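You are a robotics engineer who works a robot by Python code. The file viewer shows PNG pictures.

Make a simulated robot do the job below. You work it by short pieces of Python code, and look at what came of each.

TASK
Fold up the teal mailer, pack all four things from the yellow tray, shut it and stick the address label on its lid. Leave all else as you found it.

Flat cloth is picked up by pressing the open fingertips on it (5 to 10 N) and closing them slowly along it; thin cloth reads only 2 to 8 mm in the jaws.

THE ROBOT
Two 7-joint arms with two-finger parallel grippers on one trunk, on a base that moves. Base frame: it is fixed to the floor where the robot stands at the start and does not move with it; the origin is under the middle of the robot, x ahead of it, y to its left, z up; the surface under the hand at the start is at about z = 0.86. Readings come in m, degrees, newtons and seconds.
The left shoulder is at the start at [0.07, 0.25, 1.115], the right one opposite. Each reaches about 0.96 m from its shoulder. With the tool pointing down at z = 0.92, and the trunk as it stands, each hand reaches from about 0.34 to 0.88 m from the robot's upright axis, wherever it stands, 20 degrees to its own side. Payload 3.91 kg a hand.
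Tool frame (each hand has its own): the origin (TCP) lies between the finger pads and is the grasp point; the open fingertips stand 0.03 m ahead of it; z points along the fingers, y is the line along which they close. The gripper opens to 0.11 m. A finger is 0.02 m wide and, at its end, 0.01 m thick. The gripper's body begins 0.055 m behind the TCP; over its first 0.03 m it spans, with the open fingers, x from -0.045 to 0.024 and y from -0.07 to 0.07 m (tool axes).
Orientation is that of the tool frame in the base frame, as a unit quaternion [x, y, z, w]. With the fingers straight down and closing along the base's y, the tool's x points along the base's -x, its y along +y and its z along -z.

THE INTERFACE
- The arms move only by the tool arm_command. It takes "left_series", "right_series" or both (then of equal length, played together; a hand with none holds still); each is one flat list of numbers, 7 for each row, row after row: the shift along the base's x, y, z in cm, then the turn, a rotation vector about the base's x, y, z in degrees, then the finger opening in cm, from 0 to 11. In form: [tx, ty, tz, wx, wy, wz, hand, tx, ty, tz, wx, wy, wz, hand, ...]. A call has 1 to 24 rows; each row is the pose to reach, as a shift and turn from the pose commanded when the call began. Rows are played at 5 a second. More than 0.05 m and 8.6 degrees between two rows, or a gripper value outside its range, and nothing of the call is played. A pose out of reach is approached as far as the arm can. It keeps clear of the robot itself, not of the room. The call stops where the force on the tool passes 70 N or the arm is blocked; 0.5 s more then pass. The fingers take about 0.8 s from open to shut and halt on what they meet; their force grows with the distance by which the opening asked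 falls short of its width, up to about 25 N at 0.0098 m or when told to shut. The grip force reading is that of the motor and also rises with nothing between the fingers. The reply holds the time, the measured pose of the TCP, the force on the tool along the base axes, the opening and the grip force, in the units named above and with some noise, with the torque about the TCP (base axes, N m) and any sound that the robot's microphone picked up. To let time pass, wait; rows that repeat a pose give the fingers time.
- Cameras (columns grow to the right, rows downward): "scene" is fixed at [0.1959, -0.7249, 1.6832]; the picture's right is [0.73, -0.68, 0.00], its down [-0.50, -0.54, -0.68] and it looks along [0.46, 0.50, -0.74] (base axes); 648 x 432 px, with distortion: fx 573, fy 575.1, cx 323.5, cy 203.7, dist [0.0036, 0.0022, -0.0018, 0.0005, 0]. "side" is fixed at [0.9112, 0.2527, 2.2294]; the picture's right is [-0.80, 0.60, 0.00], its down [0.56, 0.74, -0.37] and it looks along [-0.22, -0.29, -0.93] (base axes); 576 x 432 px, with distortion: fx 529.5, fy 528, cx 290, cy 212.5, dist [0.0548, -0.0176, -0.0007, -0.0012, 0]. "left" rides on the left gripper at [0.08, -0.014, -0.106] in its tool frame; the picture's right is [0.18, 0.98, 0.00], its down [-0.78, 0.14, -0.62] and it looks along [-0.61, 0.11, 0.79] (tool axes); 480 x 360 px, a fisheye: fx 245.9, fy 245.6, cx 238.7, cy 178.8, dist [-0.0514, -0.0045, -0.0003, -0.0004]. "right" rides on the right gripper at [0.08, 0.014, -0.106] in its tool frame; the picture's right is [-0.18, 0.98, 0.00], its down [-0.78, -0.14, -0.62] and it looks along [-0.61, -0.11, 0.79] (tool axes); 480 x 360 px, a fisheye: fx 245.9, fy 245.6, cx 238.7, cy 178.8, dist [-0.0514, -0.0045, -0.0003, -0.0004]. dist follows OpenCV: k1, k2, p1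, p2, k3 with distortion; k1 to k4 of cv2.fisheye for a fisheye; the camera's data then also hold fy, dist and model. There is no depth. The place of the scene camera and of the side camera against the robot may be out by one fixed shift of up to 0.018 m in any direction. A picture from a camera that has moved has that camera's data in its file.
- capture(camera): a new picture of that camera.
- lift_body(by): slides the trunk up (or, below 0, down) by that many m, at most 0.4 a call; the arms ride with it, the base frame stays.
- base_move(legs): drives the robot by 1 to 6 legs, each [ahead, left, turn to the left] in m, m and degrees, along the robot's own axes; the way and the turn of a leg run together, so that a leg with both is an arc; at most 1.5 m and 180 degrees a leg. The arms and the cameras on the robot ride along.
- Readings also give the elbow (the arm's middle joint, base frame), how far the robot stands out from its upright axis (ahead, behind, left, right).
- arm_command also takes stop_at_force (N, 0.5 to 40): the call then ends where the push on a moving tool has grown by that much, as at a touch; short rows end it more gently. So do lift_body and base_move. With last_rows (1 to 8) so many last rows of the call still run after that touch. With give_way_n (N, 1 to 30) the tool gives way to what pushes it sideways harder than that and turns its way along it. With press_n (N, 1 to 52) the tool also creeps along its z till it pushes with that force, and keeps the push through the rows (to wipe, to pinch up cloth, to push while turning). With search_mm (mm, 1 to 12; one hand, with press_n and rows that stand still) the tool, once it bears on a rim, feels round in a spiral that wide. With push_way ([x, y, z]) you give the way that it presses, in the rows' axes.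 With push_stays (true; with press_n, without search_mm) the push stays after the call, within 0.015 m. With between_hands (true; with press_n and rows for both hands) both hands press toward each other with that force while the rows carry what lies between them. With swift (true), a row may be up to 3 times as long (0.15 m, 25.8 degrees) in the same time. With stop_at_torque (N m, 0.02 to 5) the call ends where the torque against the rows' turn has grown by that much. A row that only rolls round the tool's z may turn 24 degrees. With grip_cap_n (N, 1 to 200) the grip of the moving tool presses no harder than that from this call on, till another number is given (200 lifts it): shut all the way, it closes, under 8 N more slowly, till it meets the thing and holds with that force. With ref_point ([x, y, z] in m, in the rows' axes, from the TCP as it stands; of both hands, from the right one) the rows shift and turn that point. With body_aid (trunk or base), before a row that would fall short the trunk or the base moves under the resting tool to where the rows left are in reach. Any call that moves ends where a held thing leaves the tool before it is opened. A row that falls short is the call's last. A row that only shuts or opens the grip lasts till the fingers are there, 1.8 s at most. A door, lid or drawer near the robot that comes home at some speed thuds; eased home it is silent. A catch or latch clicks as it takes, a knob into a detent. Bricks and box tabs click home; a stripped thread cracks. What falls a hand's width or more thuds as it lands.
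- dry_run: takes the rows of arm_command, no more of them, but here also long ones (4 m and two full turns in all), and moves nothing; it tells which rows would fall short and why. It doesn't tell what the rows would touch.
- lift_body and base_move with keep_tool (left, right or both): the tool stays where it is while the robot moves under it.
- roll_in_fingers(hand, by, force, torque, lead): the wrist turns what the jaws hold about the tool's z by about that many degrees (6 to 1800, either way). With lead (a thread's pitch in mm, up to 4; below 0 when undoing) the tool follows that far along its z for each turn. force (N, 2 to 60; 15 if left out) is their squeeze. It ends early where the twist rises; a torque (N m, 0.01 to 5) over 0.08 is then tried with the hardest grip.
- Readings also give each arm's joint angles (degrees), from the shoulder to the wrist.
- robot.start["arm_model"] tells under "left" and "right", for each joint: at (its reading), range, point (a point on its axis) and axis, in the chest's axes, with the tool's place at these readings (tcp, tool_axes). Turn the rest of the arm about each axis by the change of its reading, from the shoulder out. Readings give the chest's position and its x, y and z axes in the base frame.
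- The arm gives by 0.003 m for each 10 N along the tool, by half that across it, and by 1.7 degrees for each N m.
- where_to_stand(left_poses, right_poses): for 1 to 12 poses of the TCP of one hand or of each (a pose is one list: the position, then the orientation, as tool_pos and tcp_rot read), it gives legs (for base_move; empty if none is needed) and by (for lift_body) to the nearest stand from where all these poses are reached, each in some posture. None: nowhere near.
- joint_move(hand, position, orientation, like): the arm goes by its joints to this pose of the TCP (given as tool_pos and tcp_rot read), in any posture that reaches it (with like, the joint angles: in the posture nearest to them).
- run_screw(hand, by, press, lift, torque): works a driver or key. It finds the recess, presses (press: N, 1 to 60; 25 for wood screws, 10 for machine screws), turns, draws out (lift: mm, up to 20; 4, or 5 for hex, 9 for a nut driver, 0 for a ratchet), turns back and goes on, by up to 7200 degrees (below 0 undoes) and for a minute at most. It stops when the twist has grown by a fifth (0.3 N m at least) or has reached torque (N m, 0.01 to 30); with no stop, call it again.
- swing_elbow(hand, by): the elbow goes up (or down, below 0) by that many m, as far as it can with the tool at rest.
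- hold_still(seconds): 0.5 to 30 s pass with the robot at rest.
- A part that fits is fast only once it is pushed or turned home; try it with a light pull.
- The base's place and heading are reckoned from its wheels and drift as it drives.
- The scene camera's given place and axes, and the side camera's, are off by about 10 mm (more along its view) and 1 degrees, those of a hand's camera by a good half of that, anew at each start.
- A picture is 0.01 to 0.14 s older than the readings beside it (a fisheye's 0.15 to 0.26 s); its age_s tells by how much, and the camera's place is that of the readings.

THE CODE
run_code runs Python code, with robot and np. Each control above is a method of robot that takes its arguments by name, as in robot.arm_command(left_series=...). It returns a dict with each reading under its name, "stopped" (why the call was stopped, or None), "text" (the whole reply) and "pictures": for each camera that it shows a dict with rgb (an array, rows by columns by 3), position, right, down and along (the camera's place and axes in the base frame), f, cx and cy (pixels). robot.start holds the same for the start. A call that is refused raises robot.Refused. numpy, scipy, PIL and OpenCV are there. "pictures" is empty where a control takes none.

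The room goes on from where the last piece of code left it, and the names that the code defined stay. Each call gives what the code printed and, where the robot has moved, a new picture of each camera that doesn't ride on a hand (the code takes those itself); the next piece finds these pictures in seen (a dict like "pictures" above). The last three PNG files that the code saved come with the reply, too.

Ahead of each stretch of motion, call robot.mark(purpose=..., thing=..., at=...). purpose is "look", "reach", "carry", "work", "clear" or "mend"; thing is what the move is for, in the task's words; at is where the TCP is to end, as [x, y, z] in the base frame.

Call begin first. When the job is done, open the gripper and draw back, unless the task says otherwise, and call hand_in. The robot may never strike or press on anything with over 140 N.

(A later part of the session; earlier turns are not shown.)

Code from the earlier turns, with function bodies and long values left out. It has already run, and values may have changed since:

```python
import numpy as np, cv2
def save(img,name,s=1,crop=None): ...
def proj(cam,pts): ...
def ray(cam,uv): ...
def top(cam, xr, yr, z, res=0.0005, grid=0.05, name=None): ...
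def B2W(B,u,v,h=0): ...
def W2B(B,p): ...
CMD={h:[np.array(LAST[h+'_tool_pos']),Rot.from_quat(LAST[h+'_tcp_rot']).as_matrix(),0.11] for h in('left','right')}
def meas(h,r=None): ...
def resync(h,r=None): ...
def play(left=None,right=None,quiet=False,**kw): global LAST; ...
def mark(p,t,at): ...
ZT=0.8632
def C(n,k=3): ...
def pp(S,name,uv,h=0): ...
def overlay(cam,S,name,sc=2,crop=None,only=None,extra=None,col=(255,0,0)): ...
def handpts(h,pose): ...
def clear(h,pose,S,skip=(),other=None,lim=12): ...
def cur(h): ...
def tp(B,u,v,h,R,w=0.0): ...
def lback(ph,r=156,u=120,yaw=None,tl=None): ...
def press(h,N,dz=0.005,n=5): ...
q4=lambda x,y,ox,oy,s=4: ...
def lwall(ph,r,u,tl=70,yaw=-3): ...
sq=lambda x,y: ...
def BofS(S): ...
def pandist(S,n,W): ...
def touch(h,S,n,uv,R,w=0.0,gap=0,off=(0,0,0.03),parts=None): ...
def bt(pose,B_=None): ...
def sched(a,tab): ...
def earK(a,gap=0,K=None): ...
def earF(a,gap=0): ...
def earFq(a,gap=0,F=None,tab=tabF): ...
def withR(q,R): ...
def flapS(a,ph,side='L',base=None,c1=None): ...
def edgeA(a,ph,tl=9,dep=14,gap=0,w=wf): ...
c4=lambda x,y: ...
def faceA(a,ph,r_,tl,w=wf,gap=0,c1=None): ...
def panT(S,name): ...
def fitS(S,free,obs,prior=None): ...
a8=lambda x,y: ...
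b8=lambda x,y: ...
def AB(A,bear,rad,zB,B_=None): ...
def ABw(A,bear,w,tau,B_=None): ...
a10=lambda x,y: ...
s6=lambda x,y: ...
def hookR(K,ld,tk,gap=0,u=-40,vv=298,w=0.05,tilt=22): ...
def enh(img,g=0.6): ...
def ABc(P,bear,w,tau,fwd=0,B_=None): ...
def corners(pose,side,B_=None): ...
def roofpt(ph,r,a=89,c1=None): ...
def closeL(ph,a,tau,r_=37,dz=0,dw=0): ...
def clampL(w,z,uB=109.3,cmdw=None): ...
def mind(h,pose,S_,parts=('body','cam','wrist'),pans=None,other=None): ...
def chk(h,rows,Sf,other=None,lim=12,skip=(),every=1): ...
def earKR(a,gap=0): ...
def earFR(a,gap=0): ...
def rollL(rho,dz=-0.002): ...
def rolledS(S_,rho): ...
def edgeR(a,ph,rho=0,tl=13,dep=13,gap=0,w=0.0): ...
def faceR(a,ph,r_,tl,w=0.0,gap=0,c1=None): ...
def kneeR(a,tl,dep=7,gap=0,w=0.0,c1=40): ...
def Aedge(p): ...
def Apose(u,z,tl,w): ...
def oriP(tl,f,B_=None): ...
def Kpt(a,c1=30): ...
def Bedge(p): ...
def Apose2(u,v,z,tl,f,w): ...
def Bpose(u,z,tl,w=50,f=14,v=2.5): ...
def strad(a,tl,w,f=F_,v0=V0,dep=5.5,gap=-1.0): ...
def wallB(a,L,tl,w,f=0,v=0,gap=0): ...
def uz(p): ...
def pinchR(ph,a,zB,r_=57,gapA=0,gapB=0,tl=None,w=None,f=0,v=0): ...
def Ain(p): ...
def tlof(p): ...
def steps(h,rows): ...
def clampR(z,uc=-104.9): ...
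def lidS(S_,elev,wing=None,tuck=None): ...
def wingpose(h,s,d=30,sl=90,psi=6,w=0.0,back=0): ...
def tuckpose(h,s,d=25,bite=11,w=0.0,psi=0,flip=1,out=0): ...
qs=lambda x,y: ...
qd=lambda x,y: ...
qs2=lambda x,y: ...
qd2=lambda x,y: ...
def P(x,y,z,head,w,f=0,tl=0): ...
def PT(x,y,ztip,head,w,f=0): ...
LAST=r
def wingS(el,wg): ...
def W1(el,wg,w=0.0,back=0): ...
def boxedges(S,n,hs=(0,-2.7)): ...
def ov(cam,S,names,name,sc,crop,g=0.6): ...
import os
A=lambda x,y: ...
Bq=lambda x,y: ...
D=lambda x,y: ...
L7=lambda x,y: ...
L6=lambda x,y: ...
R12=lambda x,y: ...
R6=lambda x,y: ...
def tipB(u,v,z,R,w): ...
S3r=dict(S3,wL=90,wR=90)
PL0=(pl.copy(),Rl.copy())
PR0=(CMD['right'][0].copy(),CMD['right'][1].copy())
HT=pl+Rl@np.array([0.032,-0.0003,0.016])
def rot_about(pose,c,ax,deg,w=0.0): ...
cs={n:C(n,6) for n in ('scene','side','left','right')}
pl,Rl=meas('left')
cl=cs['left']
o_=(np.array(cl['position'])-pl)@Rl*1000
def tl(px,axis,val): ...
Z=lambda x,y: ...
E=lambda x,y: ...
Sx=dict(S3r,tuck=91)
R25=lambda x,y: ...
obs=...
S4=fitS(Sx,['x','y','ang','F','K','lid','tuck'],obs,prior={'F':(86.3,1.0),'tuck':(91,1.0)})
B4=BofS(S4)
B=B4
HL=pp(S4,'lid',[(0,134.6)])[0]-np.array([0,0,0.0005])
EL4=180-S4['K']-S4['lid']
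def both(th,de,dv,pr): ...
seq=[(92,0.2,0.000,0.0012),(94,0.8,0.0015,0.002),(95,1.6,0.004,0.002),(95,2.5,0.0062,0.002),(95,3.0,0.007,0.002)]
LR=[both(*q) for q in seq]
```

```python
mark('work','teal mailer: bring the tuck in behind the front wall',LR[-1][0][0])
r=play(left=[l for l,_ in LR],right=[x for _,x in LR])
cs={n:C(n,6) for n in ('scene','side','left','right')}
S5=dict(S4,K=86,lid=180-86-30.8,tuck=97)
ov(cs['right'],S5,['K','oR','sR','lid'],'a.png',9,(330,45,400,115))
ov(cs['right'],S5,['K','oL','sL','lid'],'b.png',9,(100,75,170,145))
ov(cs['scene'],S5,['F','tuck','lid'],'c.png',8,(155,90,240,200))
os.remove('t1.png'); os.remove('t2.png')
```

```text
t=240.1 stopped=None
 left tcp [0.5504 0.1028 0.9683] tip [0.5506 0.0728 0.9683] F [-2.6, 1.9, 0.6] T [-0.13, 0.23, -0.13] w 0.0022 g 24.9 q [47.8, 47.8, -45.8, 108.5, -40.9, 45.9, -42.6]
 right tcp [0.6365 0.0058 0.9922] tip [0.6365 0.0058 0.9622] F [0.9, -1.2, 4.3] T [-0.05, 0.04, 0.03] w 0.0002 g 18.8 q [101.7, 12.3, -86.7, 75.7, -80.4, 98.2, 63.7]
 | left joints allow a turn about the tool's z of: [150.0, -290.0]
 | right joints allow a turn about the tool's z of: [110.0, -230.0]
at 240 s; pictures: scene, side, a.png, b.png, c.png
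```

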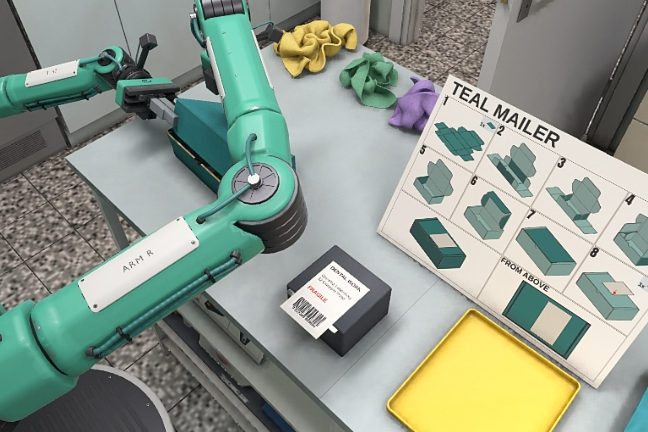

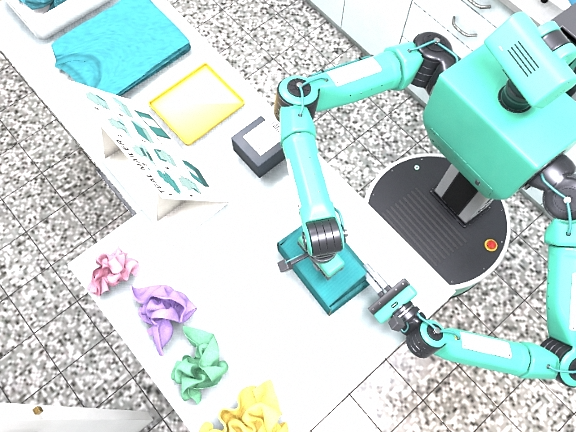

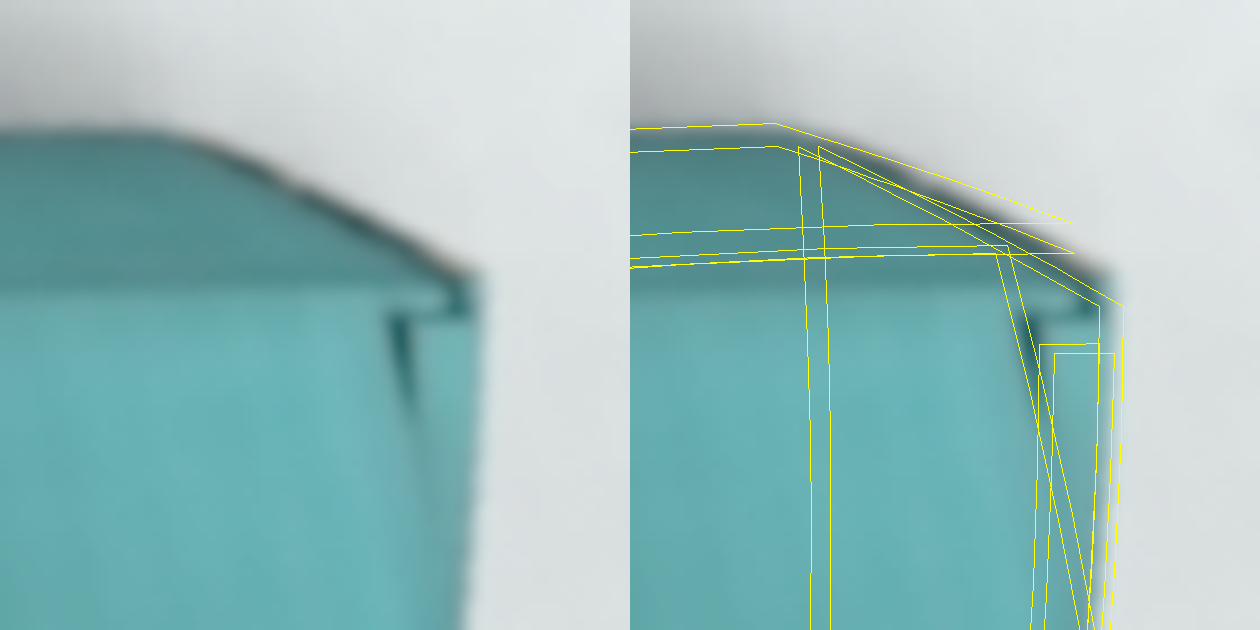

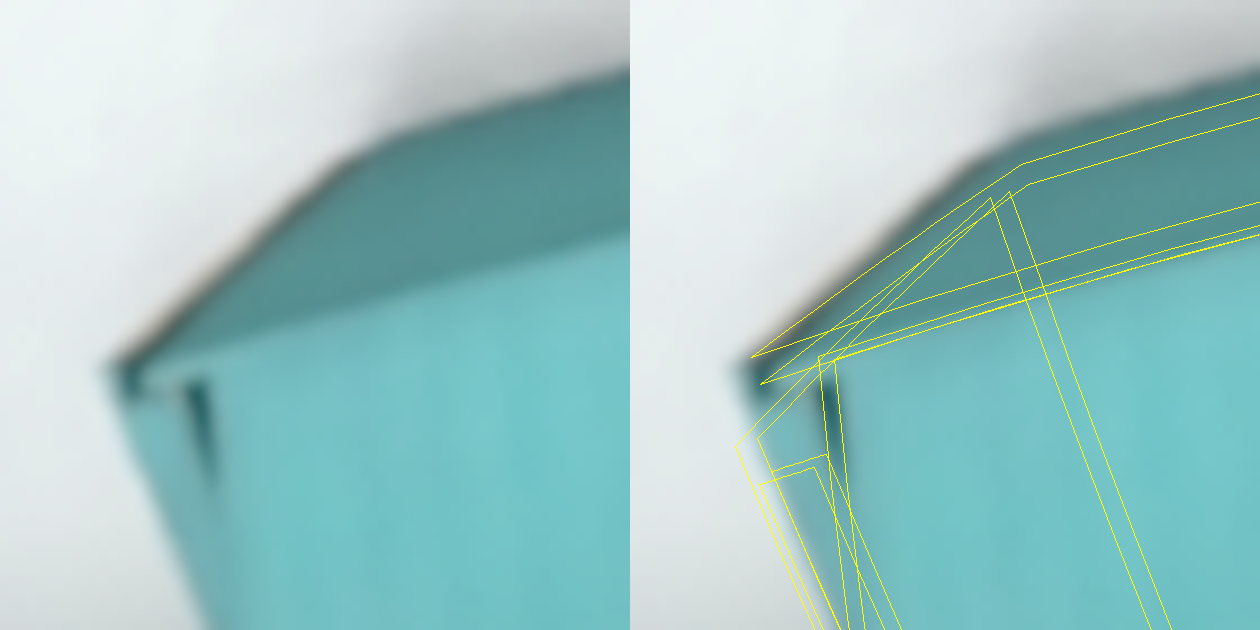

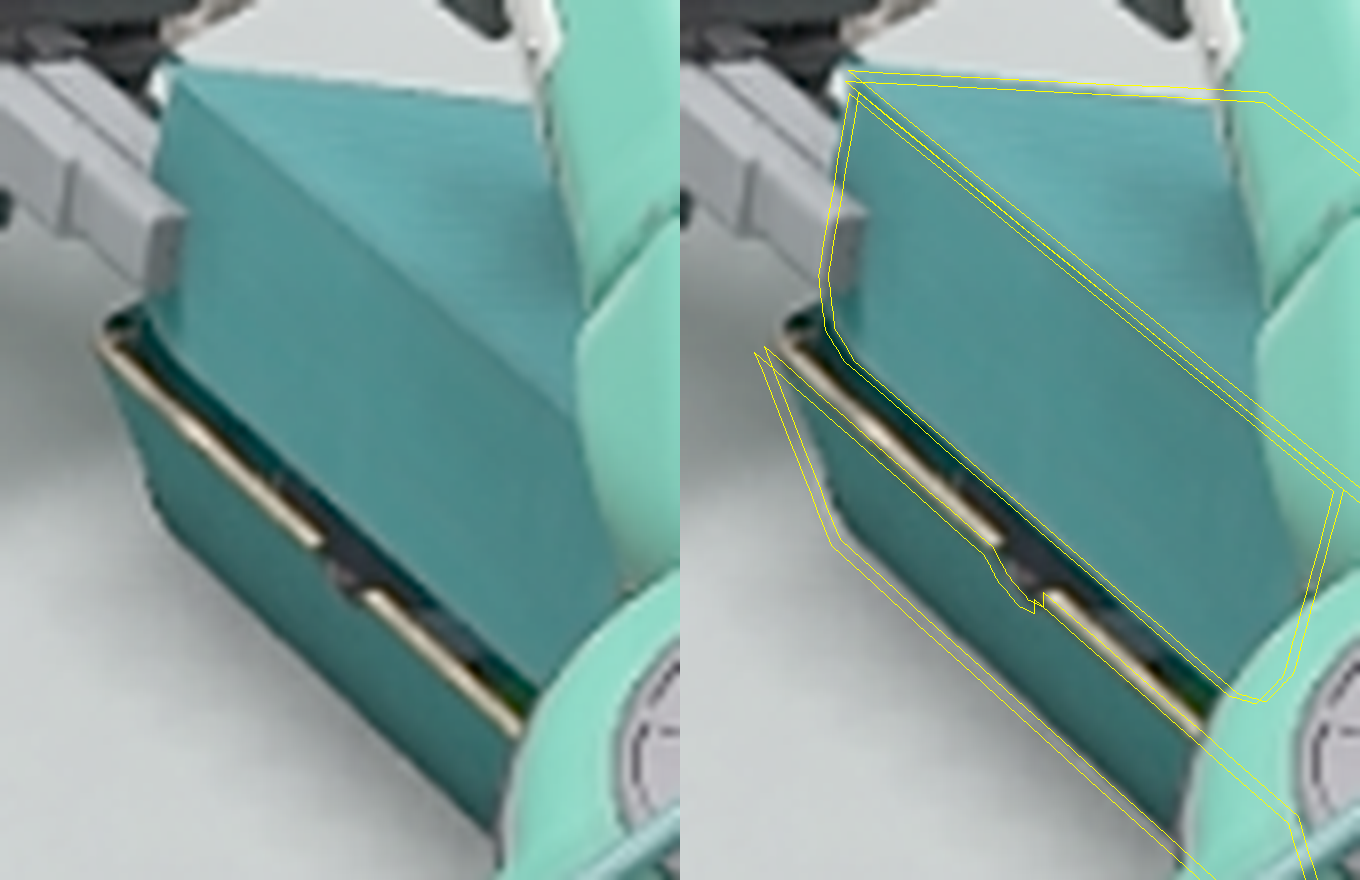

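```python
sc_=cs['scene']
# profile across the gap in the scene picture, at several u
pl,Rl=meas('left')
def prof(cam,pts):
    uv=proj(cam,pts).astype(np.float32); return cv2.remap(cam['rgb'].astype(np.float32),uv[None,:,0],uv[None,:,1],cv2.INTER_CUBIC)[0]
vs=np.arange(-84,-40,0.5)
import io
for us in (np.arange(35,70,1.0),np.arange(-45,-18,1.0)):
    Pm=np.mean([prof(sc_,B2W(B,u/1000,vs/1000,0.068)) for u in us],0)
    print(us.mean(),' '.join('%.0f:%d/%d'%(v,p[0],p[1]) for v,p in zip(vs[::2],Pm[::2])))
img=top(sc_,(0.50,0.60),(-0.10,0.13),ZT+0.068,res=0.00025,grid=0.01,name='a.png')
save(enh(cs['left']['rgb'],0.6),'b.png',6,crop=(120,80,290,230))
for tl_ in (58,60): print('tip outer corner',tl_,(W2B(B,pl+Rl@np.array([0.032-tl_/1000,0.0012,0.03]))*1000).round(1))
```

```text
52.0 -84:34/65 -83:28/61 -82:24/59 -81:22/59 -80:22/60 -79:23/61 -78:23/62 -77:23/62 -76:24/61 -75:24/57 -74:27/52 -73:44/59 -72:89/94 -71:147/142 -70:173/162 -69:139/127 -68:76/68 -67:26/24 -66:6/11 -65:4/15 -64:4/20 -63:1/20 -62:-1/19 -61:0/25 -60:14/48 -59:36/78 -58:49/97 -57:49/101 -56:44/99 -55:40/97 -54:39/97 -53:39/97 -52:38/97 -51:38/96 -50:38/96 -49:38/96 -48:38/97 -47:38/97 -46:38/96 -45:37/96 -44:37/96 -43:37/96 -42:37/96 -41:37/96
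-32.0 -84:22/59 -83:22/60 -82:22/61 -81:22/61 -80:22/62 -79:23/62 -78:24/62 -77:24/59 -76:25/54 -75:35/56 -74:69/79 -73:119/119 -72:153/146 -71:141/131 -70:88/81 -69:39/36 -68:19/21 -67:18/25 -66:20/30 -65:17/30 -64:12/28 -63:9/30 -62:16/43 -61:33/67 -60:47/87 -59:47/93 -58:41/92 -57:37/90 -56:35/89 -55:34/89 -54:34/89 -53:33/89 -52:34/90 -51:34/90 -50:34/90 -49:34/89 -48:34/89 -47:34/88 -46:34/88 -45:33/87 -44:33/86 -43:33/86 -42:33/86 -41:34/86
tip outer corner 58 [ 76.4 -65.   81.6]
tip outer corner 60 [ 76.4 -65.8  79.8]
at 240 s; pictures: a.png, b.png
```

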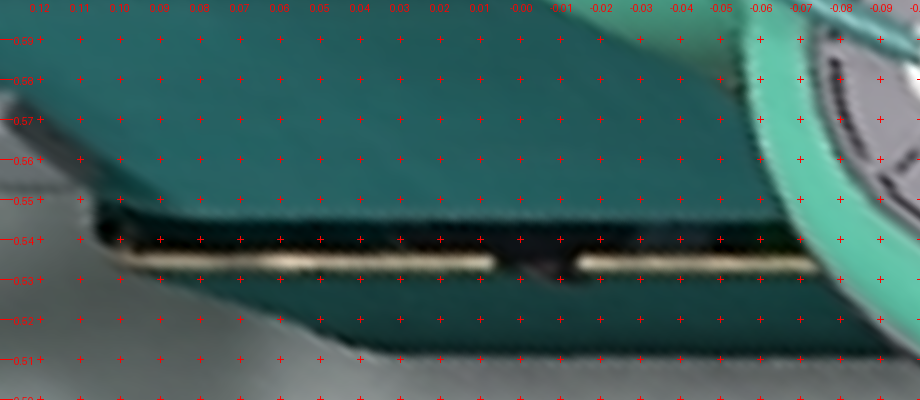

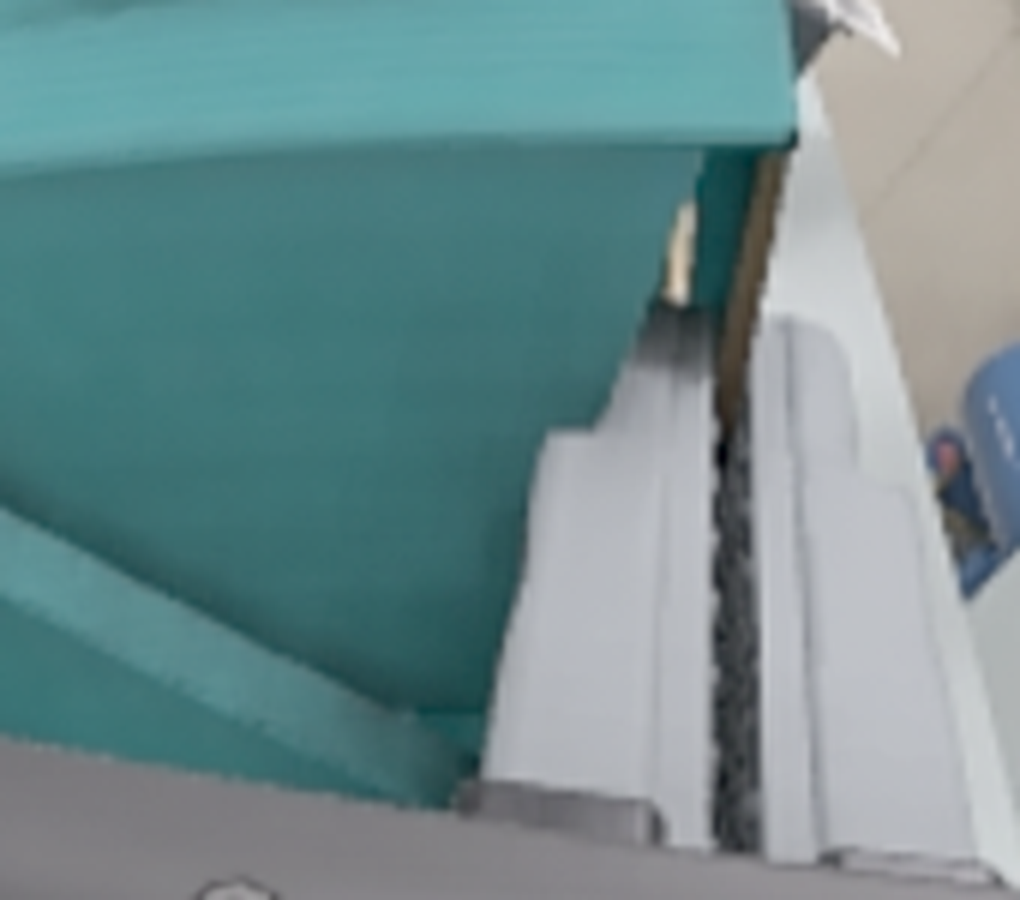

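```python
S6=dict(S4,x=0.6088,y=-0.0035,ang=0.1,F=85,K=91.8,lid=180-91.8-31.0,tuck=97); B=BofS(S6)
HL=pp(S6,'lid',[(0,134.6)])[0]-np.array([0,0,0.0005])
print('hinge tuck model',pp(S6,'tuck',[(91,263.2)],h=-1.35)[0],'by hand',pl+Rl@np.array([0.032,-0.0003,0.016]))
resync('left'); CMD['left'][2]=0.0
PL1=tuple(CMD['left']); PR1=tuple(CMD['right']); prm=meas('right')[0]
def both2(de,dv=0.0,pr=0.0,th=0):
    l=rot_about(PL1,HL,B['u'],-de); l=(l[0]+B['v']*dv,l[1],0.0)
    c0=prm+np.array([-0.008,0,-0.03]); c=rot_about((c0,PR1[1]),HL,B['u'],-de)[0]
    return l,(PR1[0]+(c-c0)+B['v']*dv-np.array([0,0,pr]),PR1[1],0.0)
for de in (5,6,7,8,9,10):
    l,r_=both2(de); s=dict(S6,lid=S6['lid']+de)
    H=handpts('left',l); W=W2B(B,np.vstack([H['tip-'],H['fin-'],H['tip+'],H['fin+']]))*1000; m=(W[:,0]>99)&(W[:,0]<111)&(W[:,1]>-73)
    print(de,'lowest finger over wall',W[m][np.argmin(W[m,2])].round(1),'tuck tip',(W2B(B,l[0]+l[1]@np.array([-0.027,0.0012,0.03]))*1000).round(1),clear('left',l,s,skip=('tuck','wL'),other=r_,lim=8),bt(r_))
```

```text
hinge tuck model [0.56112461 0.08741693 0.99844919] by hand [0.56340943 0.08685438 0.99756742]
5 lowest finger over wall [103.6 -47.9  79.5] tuck tip [ 76.4 -70.4  69. ] [] [11. 26. 93.]
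6 lowest finger over wall [103.6 -48.1  77.5] tuck tip [ 76.4 -70.4  66.7] ['fin-/sL 6'] [11. 26. 92.]
7 lowest finger over wall [103.6 -48.3  75.6] tuck tip [ 76.4 -70.3  64.3] ['tip-/sL 7', 'fin-/oL 7', 'fin-/sL 4', 'fin-/iL 7'] [11. 25. 91.]
8 lowest finger over wall [103.6 -48.4  73.6] tuck tip [ 76.4 -70.2  62. ] ['tip+/sL 8', 'fin+/sL 7', 'tip-/sL 5', 'tip-/iL 7', 'fin-/eFL 8', 'fin-/oL 5', 'fin-/sL 3', 'fin-/iL 5'] [11. 25. 91.]
9 lowest finger over wall [103.6 -48.5  71.7] tuck tip [ 76.4 -70.1  59.6] ['tip+/sL 6', 'tip+/iL 8', 'fin+/oL 7', 'fin+/sL 5', 'fin+/iL 8', 'tip-/sL 3', 'tip-/iL 5', 'fin-/eFL 6', 'fin-/oL 3', 'fin-/sL 1', 'fin-/iL 3'] [11. 24. 90.]
10 lowest finger over wall [103.6 -48.5  69.7] tuck tip [ 76.4 -70.   57.3] ['tip+/F 7', 'tip+/sL 4', 'tip+/iL 6', 'fin+/F 7', 'fin+/eFL 8', 'fin+/oL 5', 'fin+/sL 4', 'fin+/iL 6', 'tip-/sL 3', 'tip-/iL 3', 'fin-/eFL 4', 'fin-/oL 1', 'fin-/sL 0', 'fin-/iL 1'] [11. 24. 89.]
at 240 s; pictures: none, as the robot has not moved
```

```python
LR=[both2(de,dv) for de,dv in ((2,0.0003),(4,0.0007),(6,0.001),(7.3,0.001),(8.3,0.001))]
mark('work','teal mailer: bring the tuck in behind the front wall',LR[-1][0][0])
r=play(left=[l for l,_ in LR],right=[x for _,x in LR],stop_at_force=7)
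cs={n:C(n,5) for n in ('scene','side','left','right')}
S7=dict(S6,lid=S6['lid']+8.3)
ov(cs['scene'],S7,['F','tuck','lid'],'c.png',8,(155,90,240,200))
os.remove('t1.png'); os.remove('t2.png')
save(enh(cs['left']['rgb'],0.6),'b.png',4,crop=(80,40,340,250))
overlay(cs['right'],S7,'a.png',sc=2.5,only=('lid','tuck','K','oL','oR'))
```

```text
t=241.5 stopped=None
 left tcp [0.5488 0.1032 0.9486] tip [0.5492 0.0732 0.9486] F [-1.2, 0.9, 0.2] T [-0.17, 0.16, -0.14] w 0.0022 g 24.8 q [44.3, 47.0, -43.8, 108.7, -42.8, 46.3, -51.4]
 right tcp [0.6344 0.0073 0.9849] tip [0.6345 0.0073 0.9549] F [0.4, -0.7, 3.3] T [-0.02, 0.0, 0.01] w 0.0002 g 19.0 q [101.2, 12.6, -86.9, 76.7, -80.8, 97.7, 64.4]
 | left joints allow a turn about the tool's z of: [140.0, -300.0]
 | right joints allow a turn about the tool's z of: [110.0, -230.0]
at 242 s; pictures: scene, side, c.png, b.png, a.png
```

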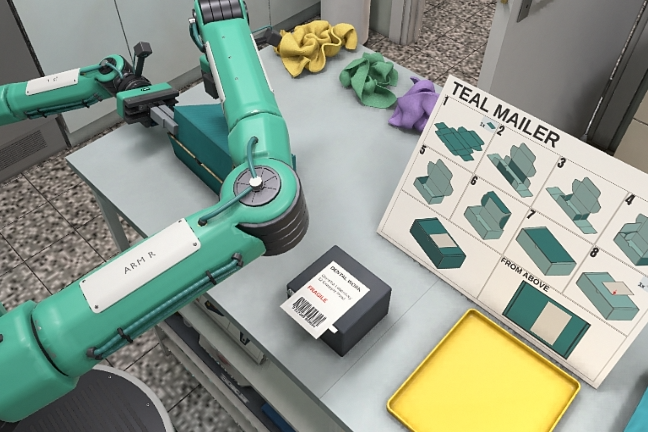

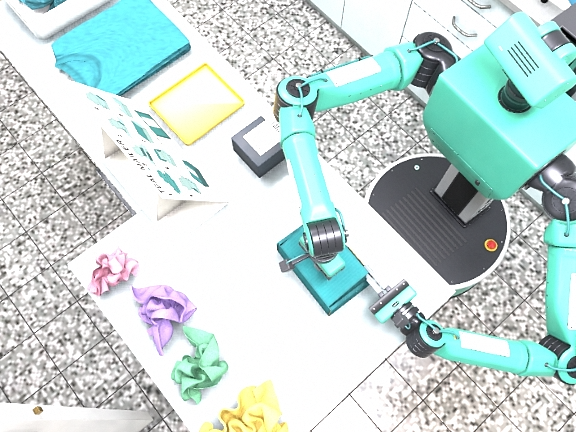

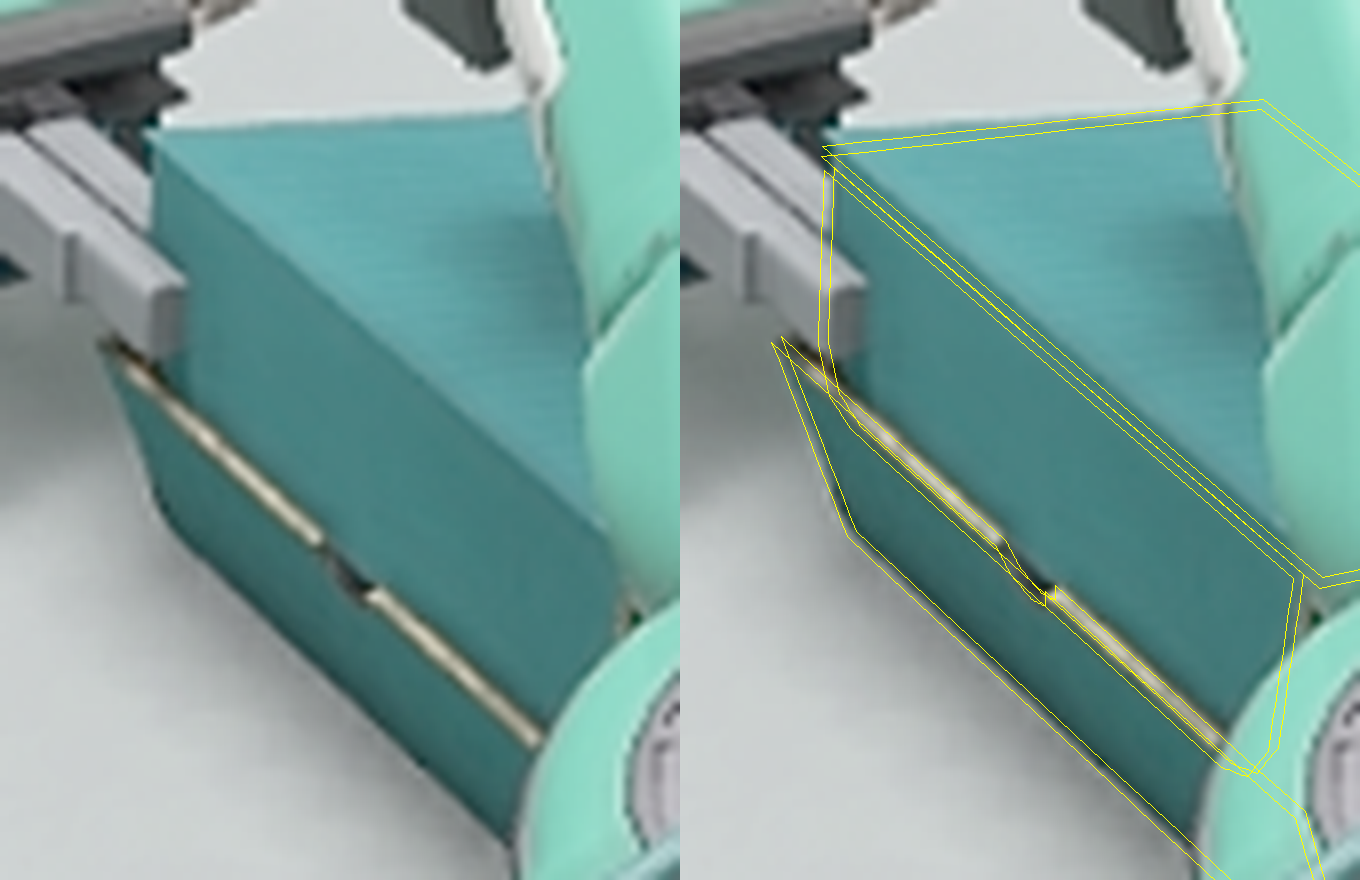

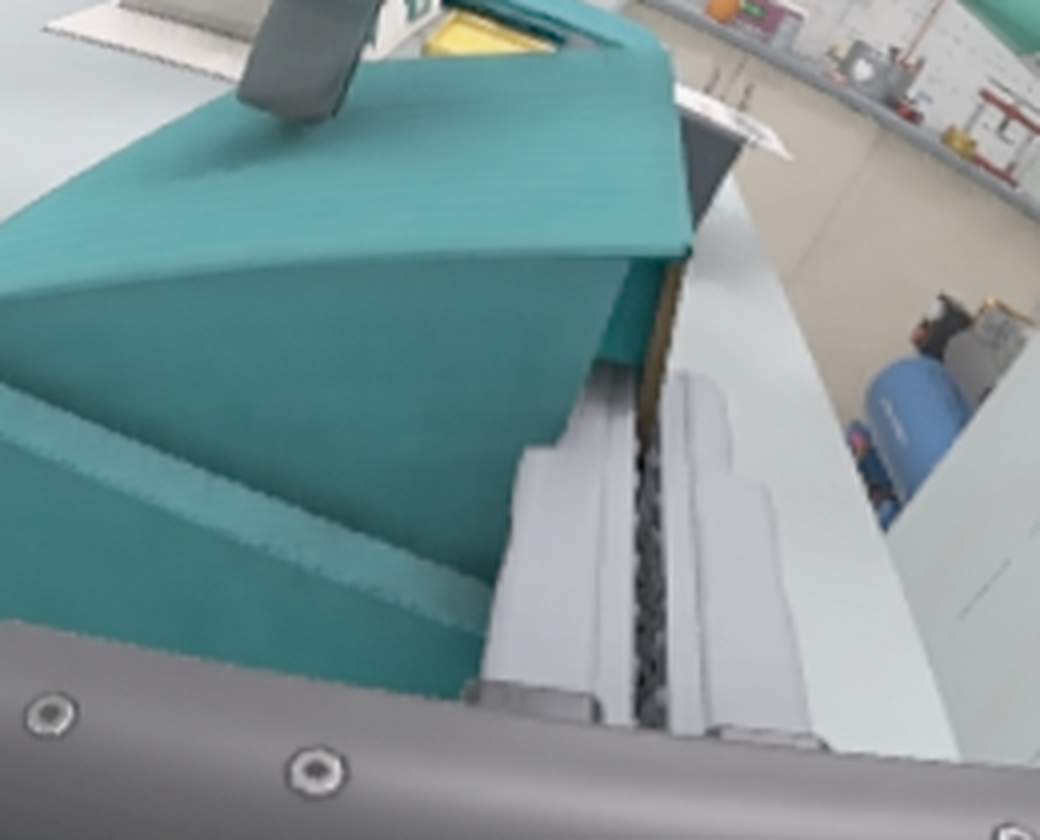

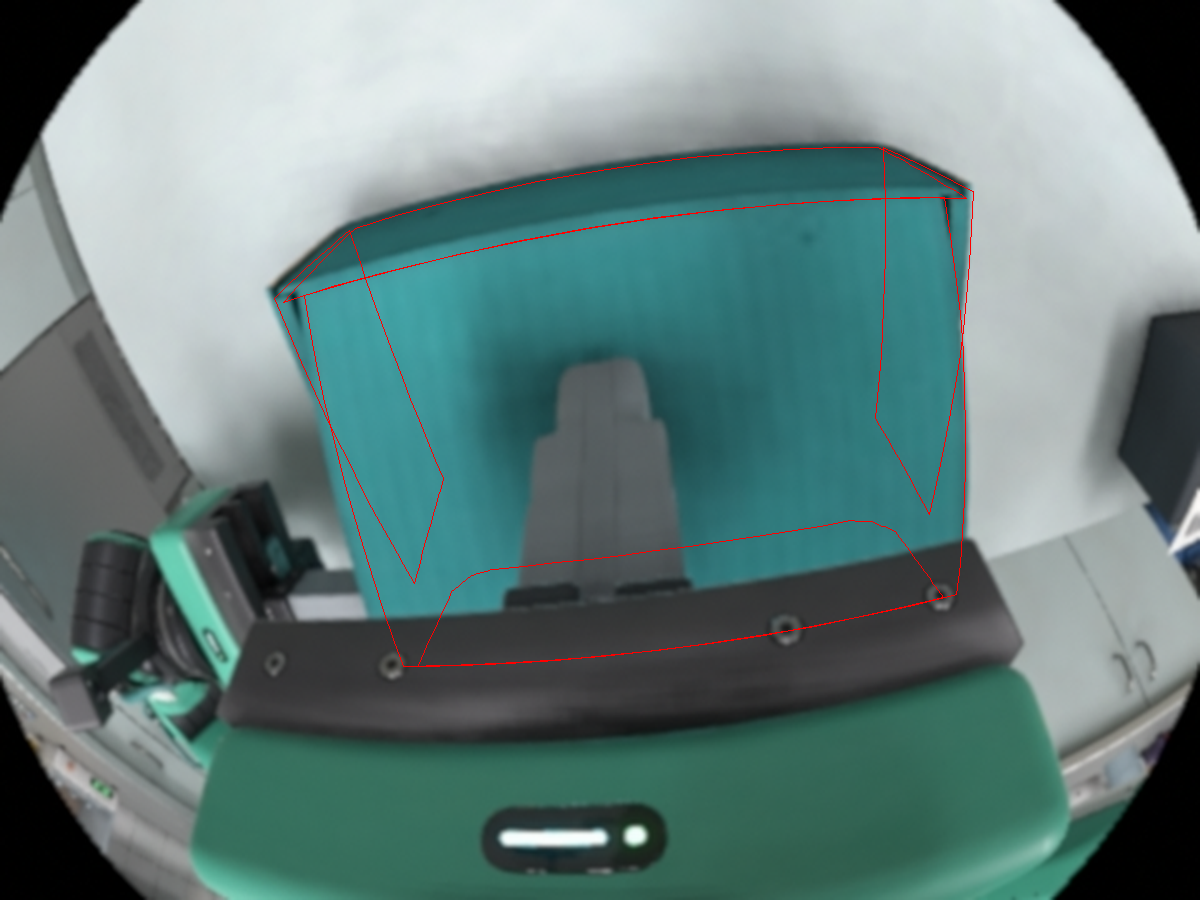

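```python
resync('left'); pl,Rl,_=CMD['left']; yo=Rl[:,1]; print('outward',yo)
assert yo[0]<-0.8
u_=-Rl[:,2]
rows=[(pl+yo*0.002,Rl,0.0055),(pl+yo*0.0042,Rl,0.009),(pl+yo*0.0042+u_*0.008+[0,0,0.0005],Rl,0.009),(pl+yo*0.0042+u_*0.026+[0,0,0.002],Rl,0.009),(pl+yo*0.0042+u_*0.046+[0,0,0.008],Rl,0.009),(pl+yo*0.0042+u_*0.054+[0,0,0.016],Rl,0.009)]
mark('clear','teal mailer: let go of the tuck',rows[-1][0])
r=play(left=rows)
cs={n:C(n,4) for n in ('scene','side','left','right')}
ov(cs['scene'],S7,['F','tuck','lid'],'c.png',8,(155,90,240,200))
os.remove('t1.png'); os.remove('t2.png')
overlay(dict(cs['left'],rgb=enh(cs['left']['rgb'],0.7)),S7,'b.png',sc=3,crop=(40,20,380,280),only=('lid','tuck','F','oL','K'))
save(cs['scene']['rgb'],'a.png',4,crop=(370,170,648,400))
```

```text
outward [-0.96555561 -0.01362164  0.25983997]
t=243.7 stopped=None
 left tcp [0.5417 0.1567 0.9671] tip [0.5422 0.1267 0.967 ] F [-1.7, 0.3, 1.0] T [-0.03, 0.06, -0.06] w 0.0092 g 2.1 q [42.1, 52.6, -38.6, 108.9, -37.9, 51.3, -52.9]
 right tcp [0.6343 0.0074 0.9845] tip [0.6344 0.0074 0.9545] F [1.6, -0.3, 1.0] T [-0.02, 0.02, -0.01] w 0.0002 g 18.5 q [101.2, 12.7, -86.9, 76.8, -80.8, 97.6, 64.4]
 | left joints allow a turn about the tool's z of: [140.0, -290.0]
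at 244 s; pictures: scene, side, c.png, b.png, a.png
```

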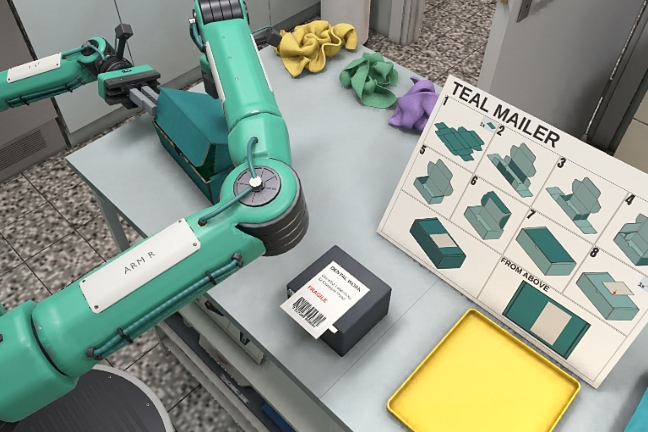

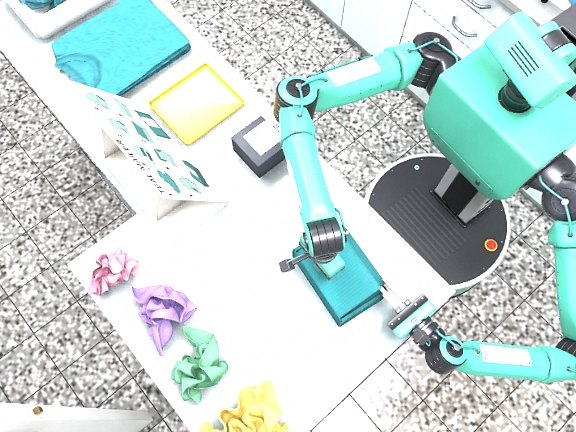

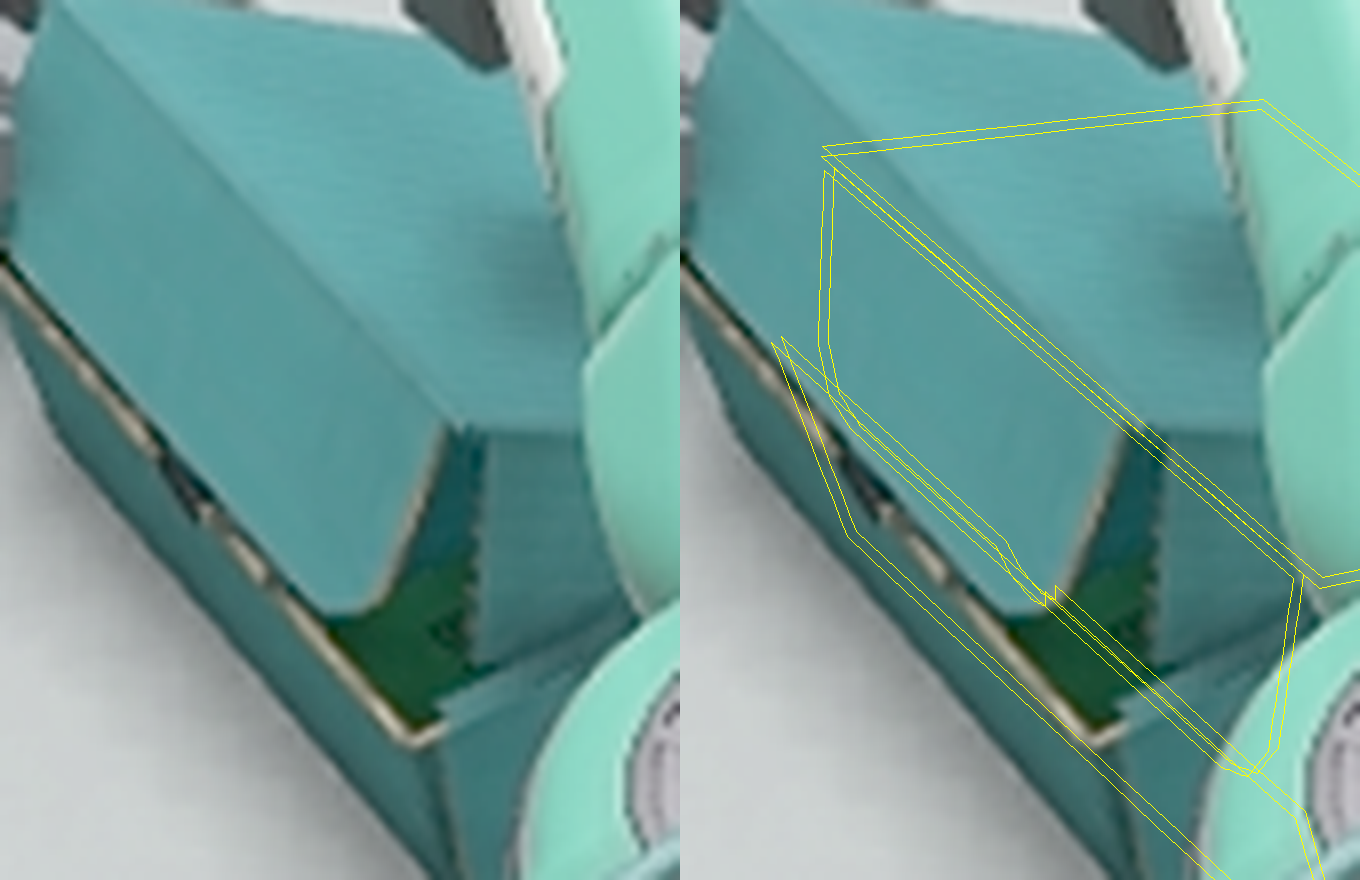

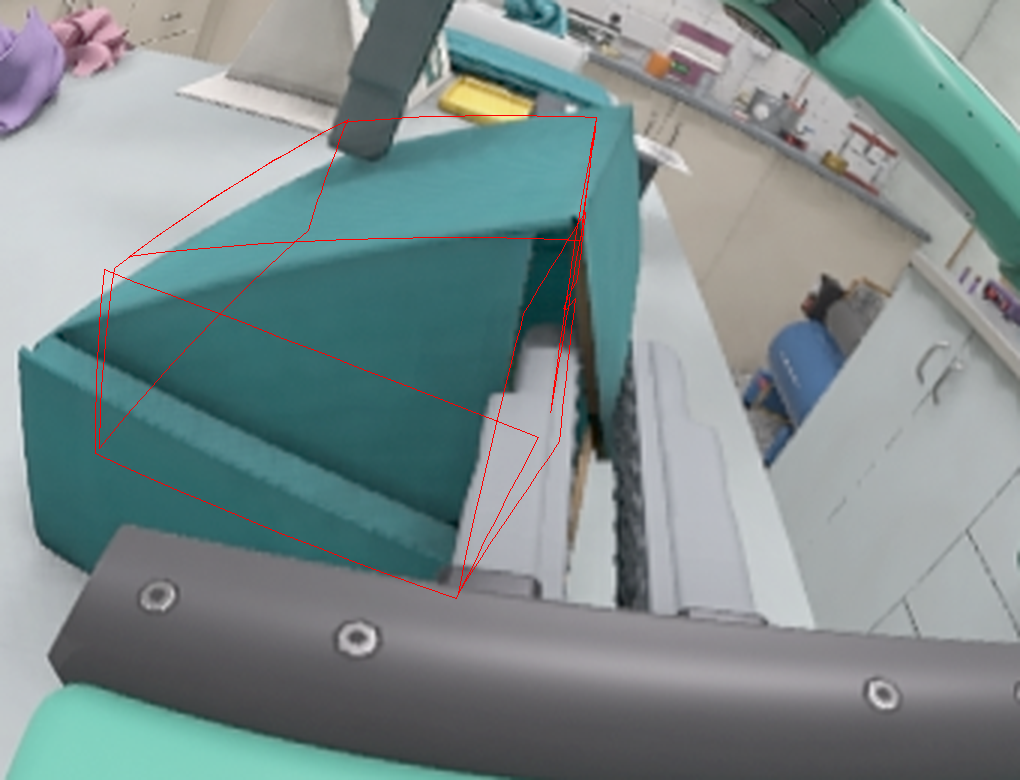

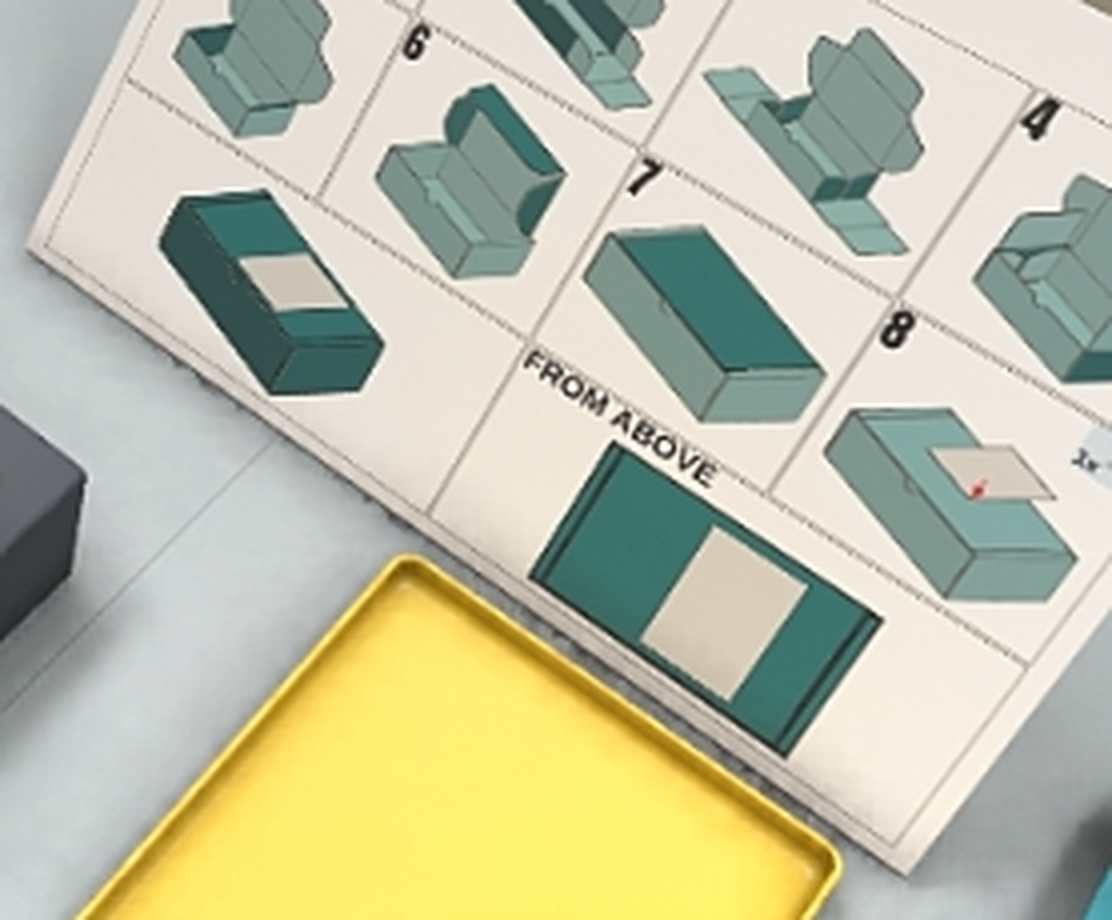

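```python
cs={n:C(n,6) for n in ('scene','side','left','right')}
save(enh(cs['right']['rgb'],0.8),'a.png',3)
save(enh(cs['scene']['rgb'],0.7),'b.png',8,crop=(130,70,250,210))
save(enh(cs['left']['rgb'],0.65),'c.png',5,crop=(35,25,295,235))
```

```text
at 244 s; pictures: a.png, b.png, c.png
```

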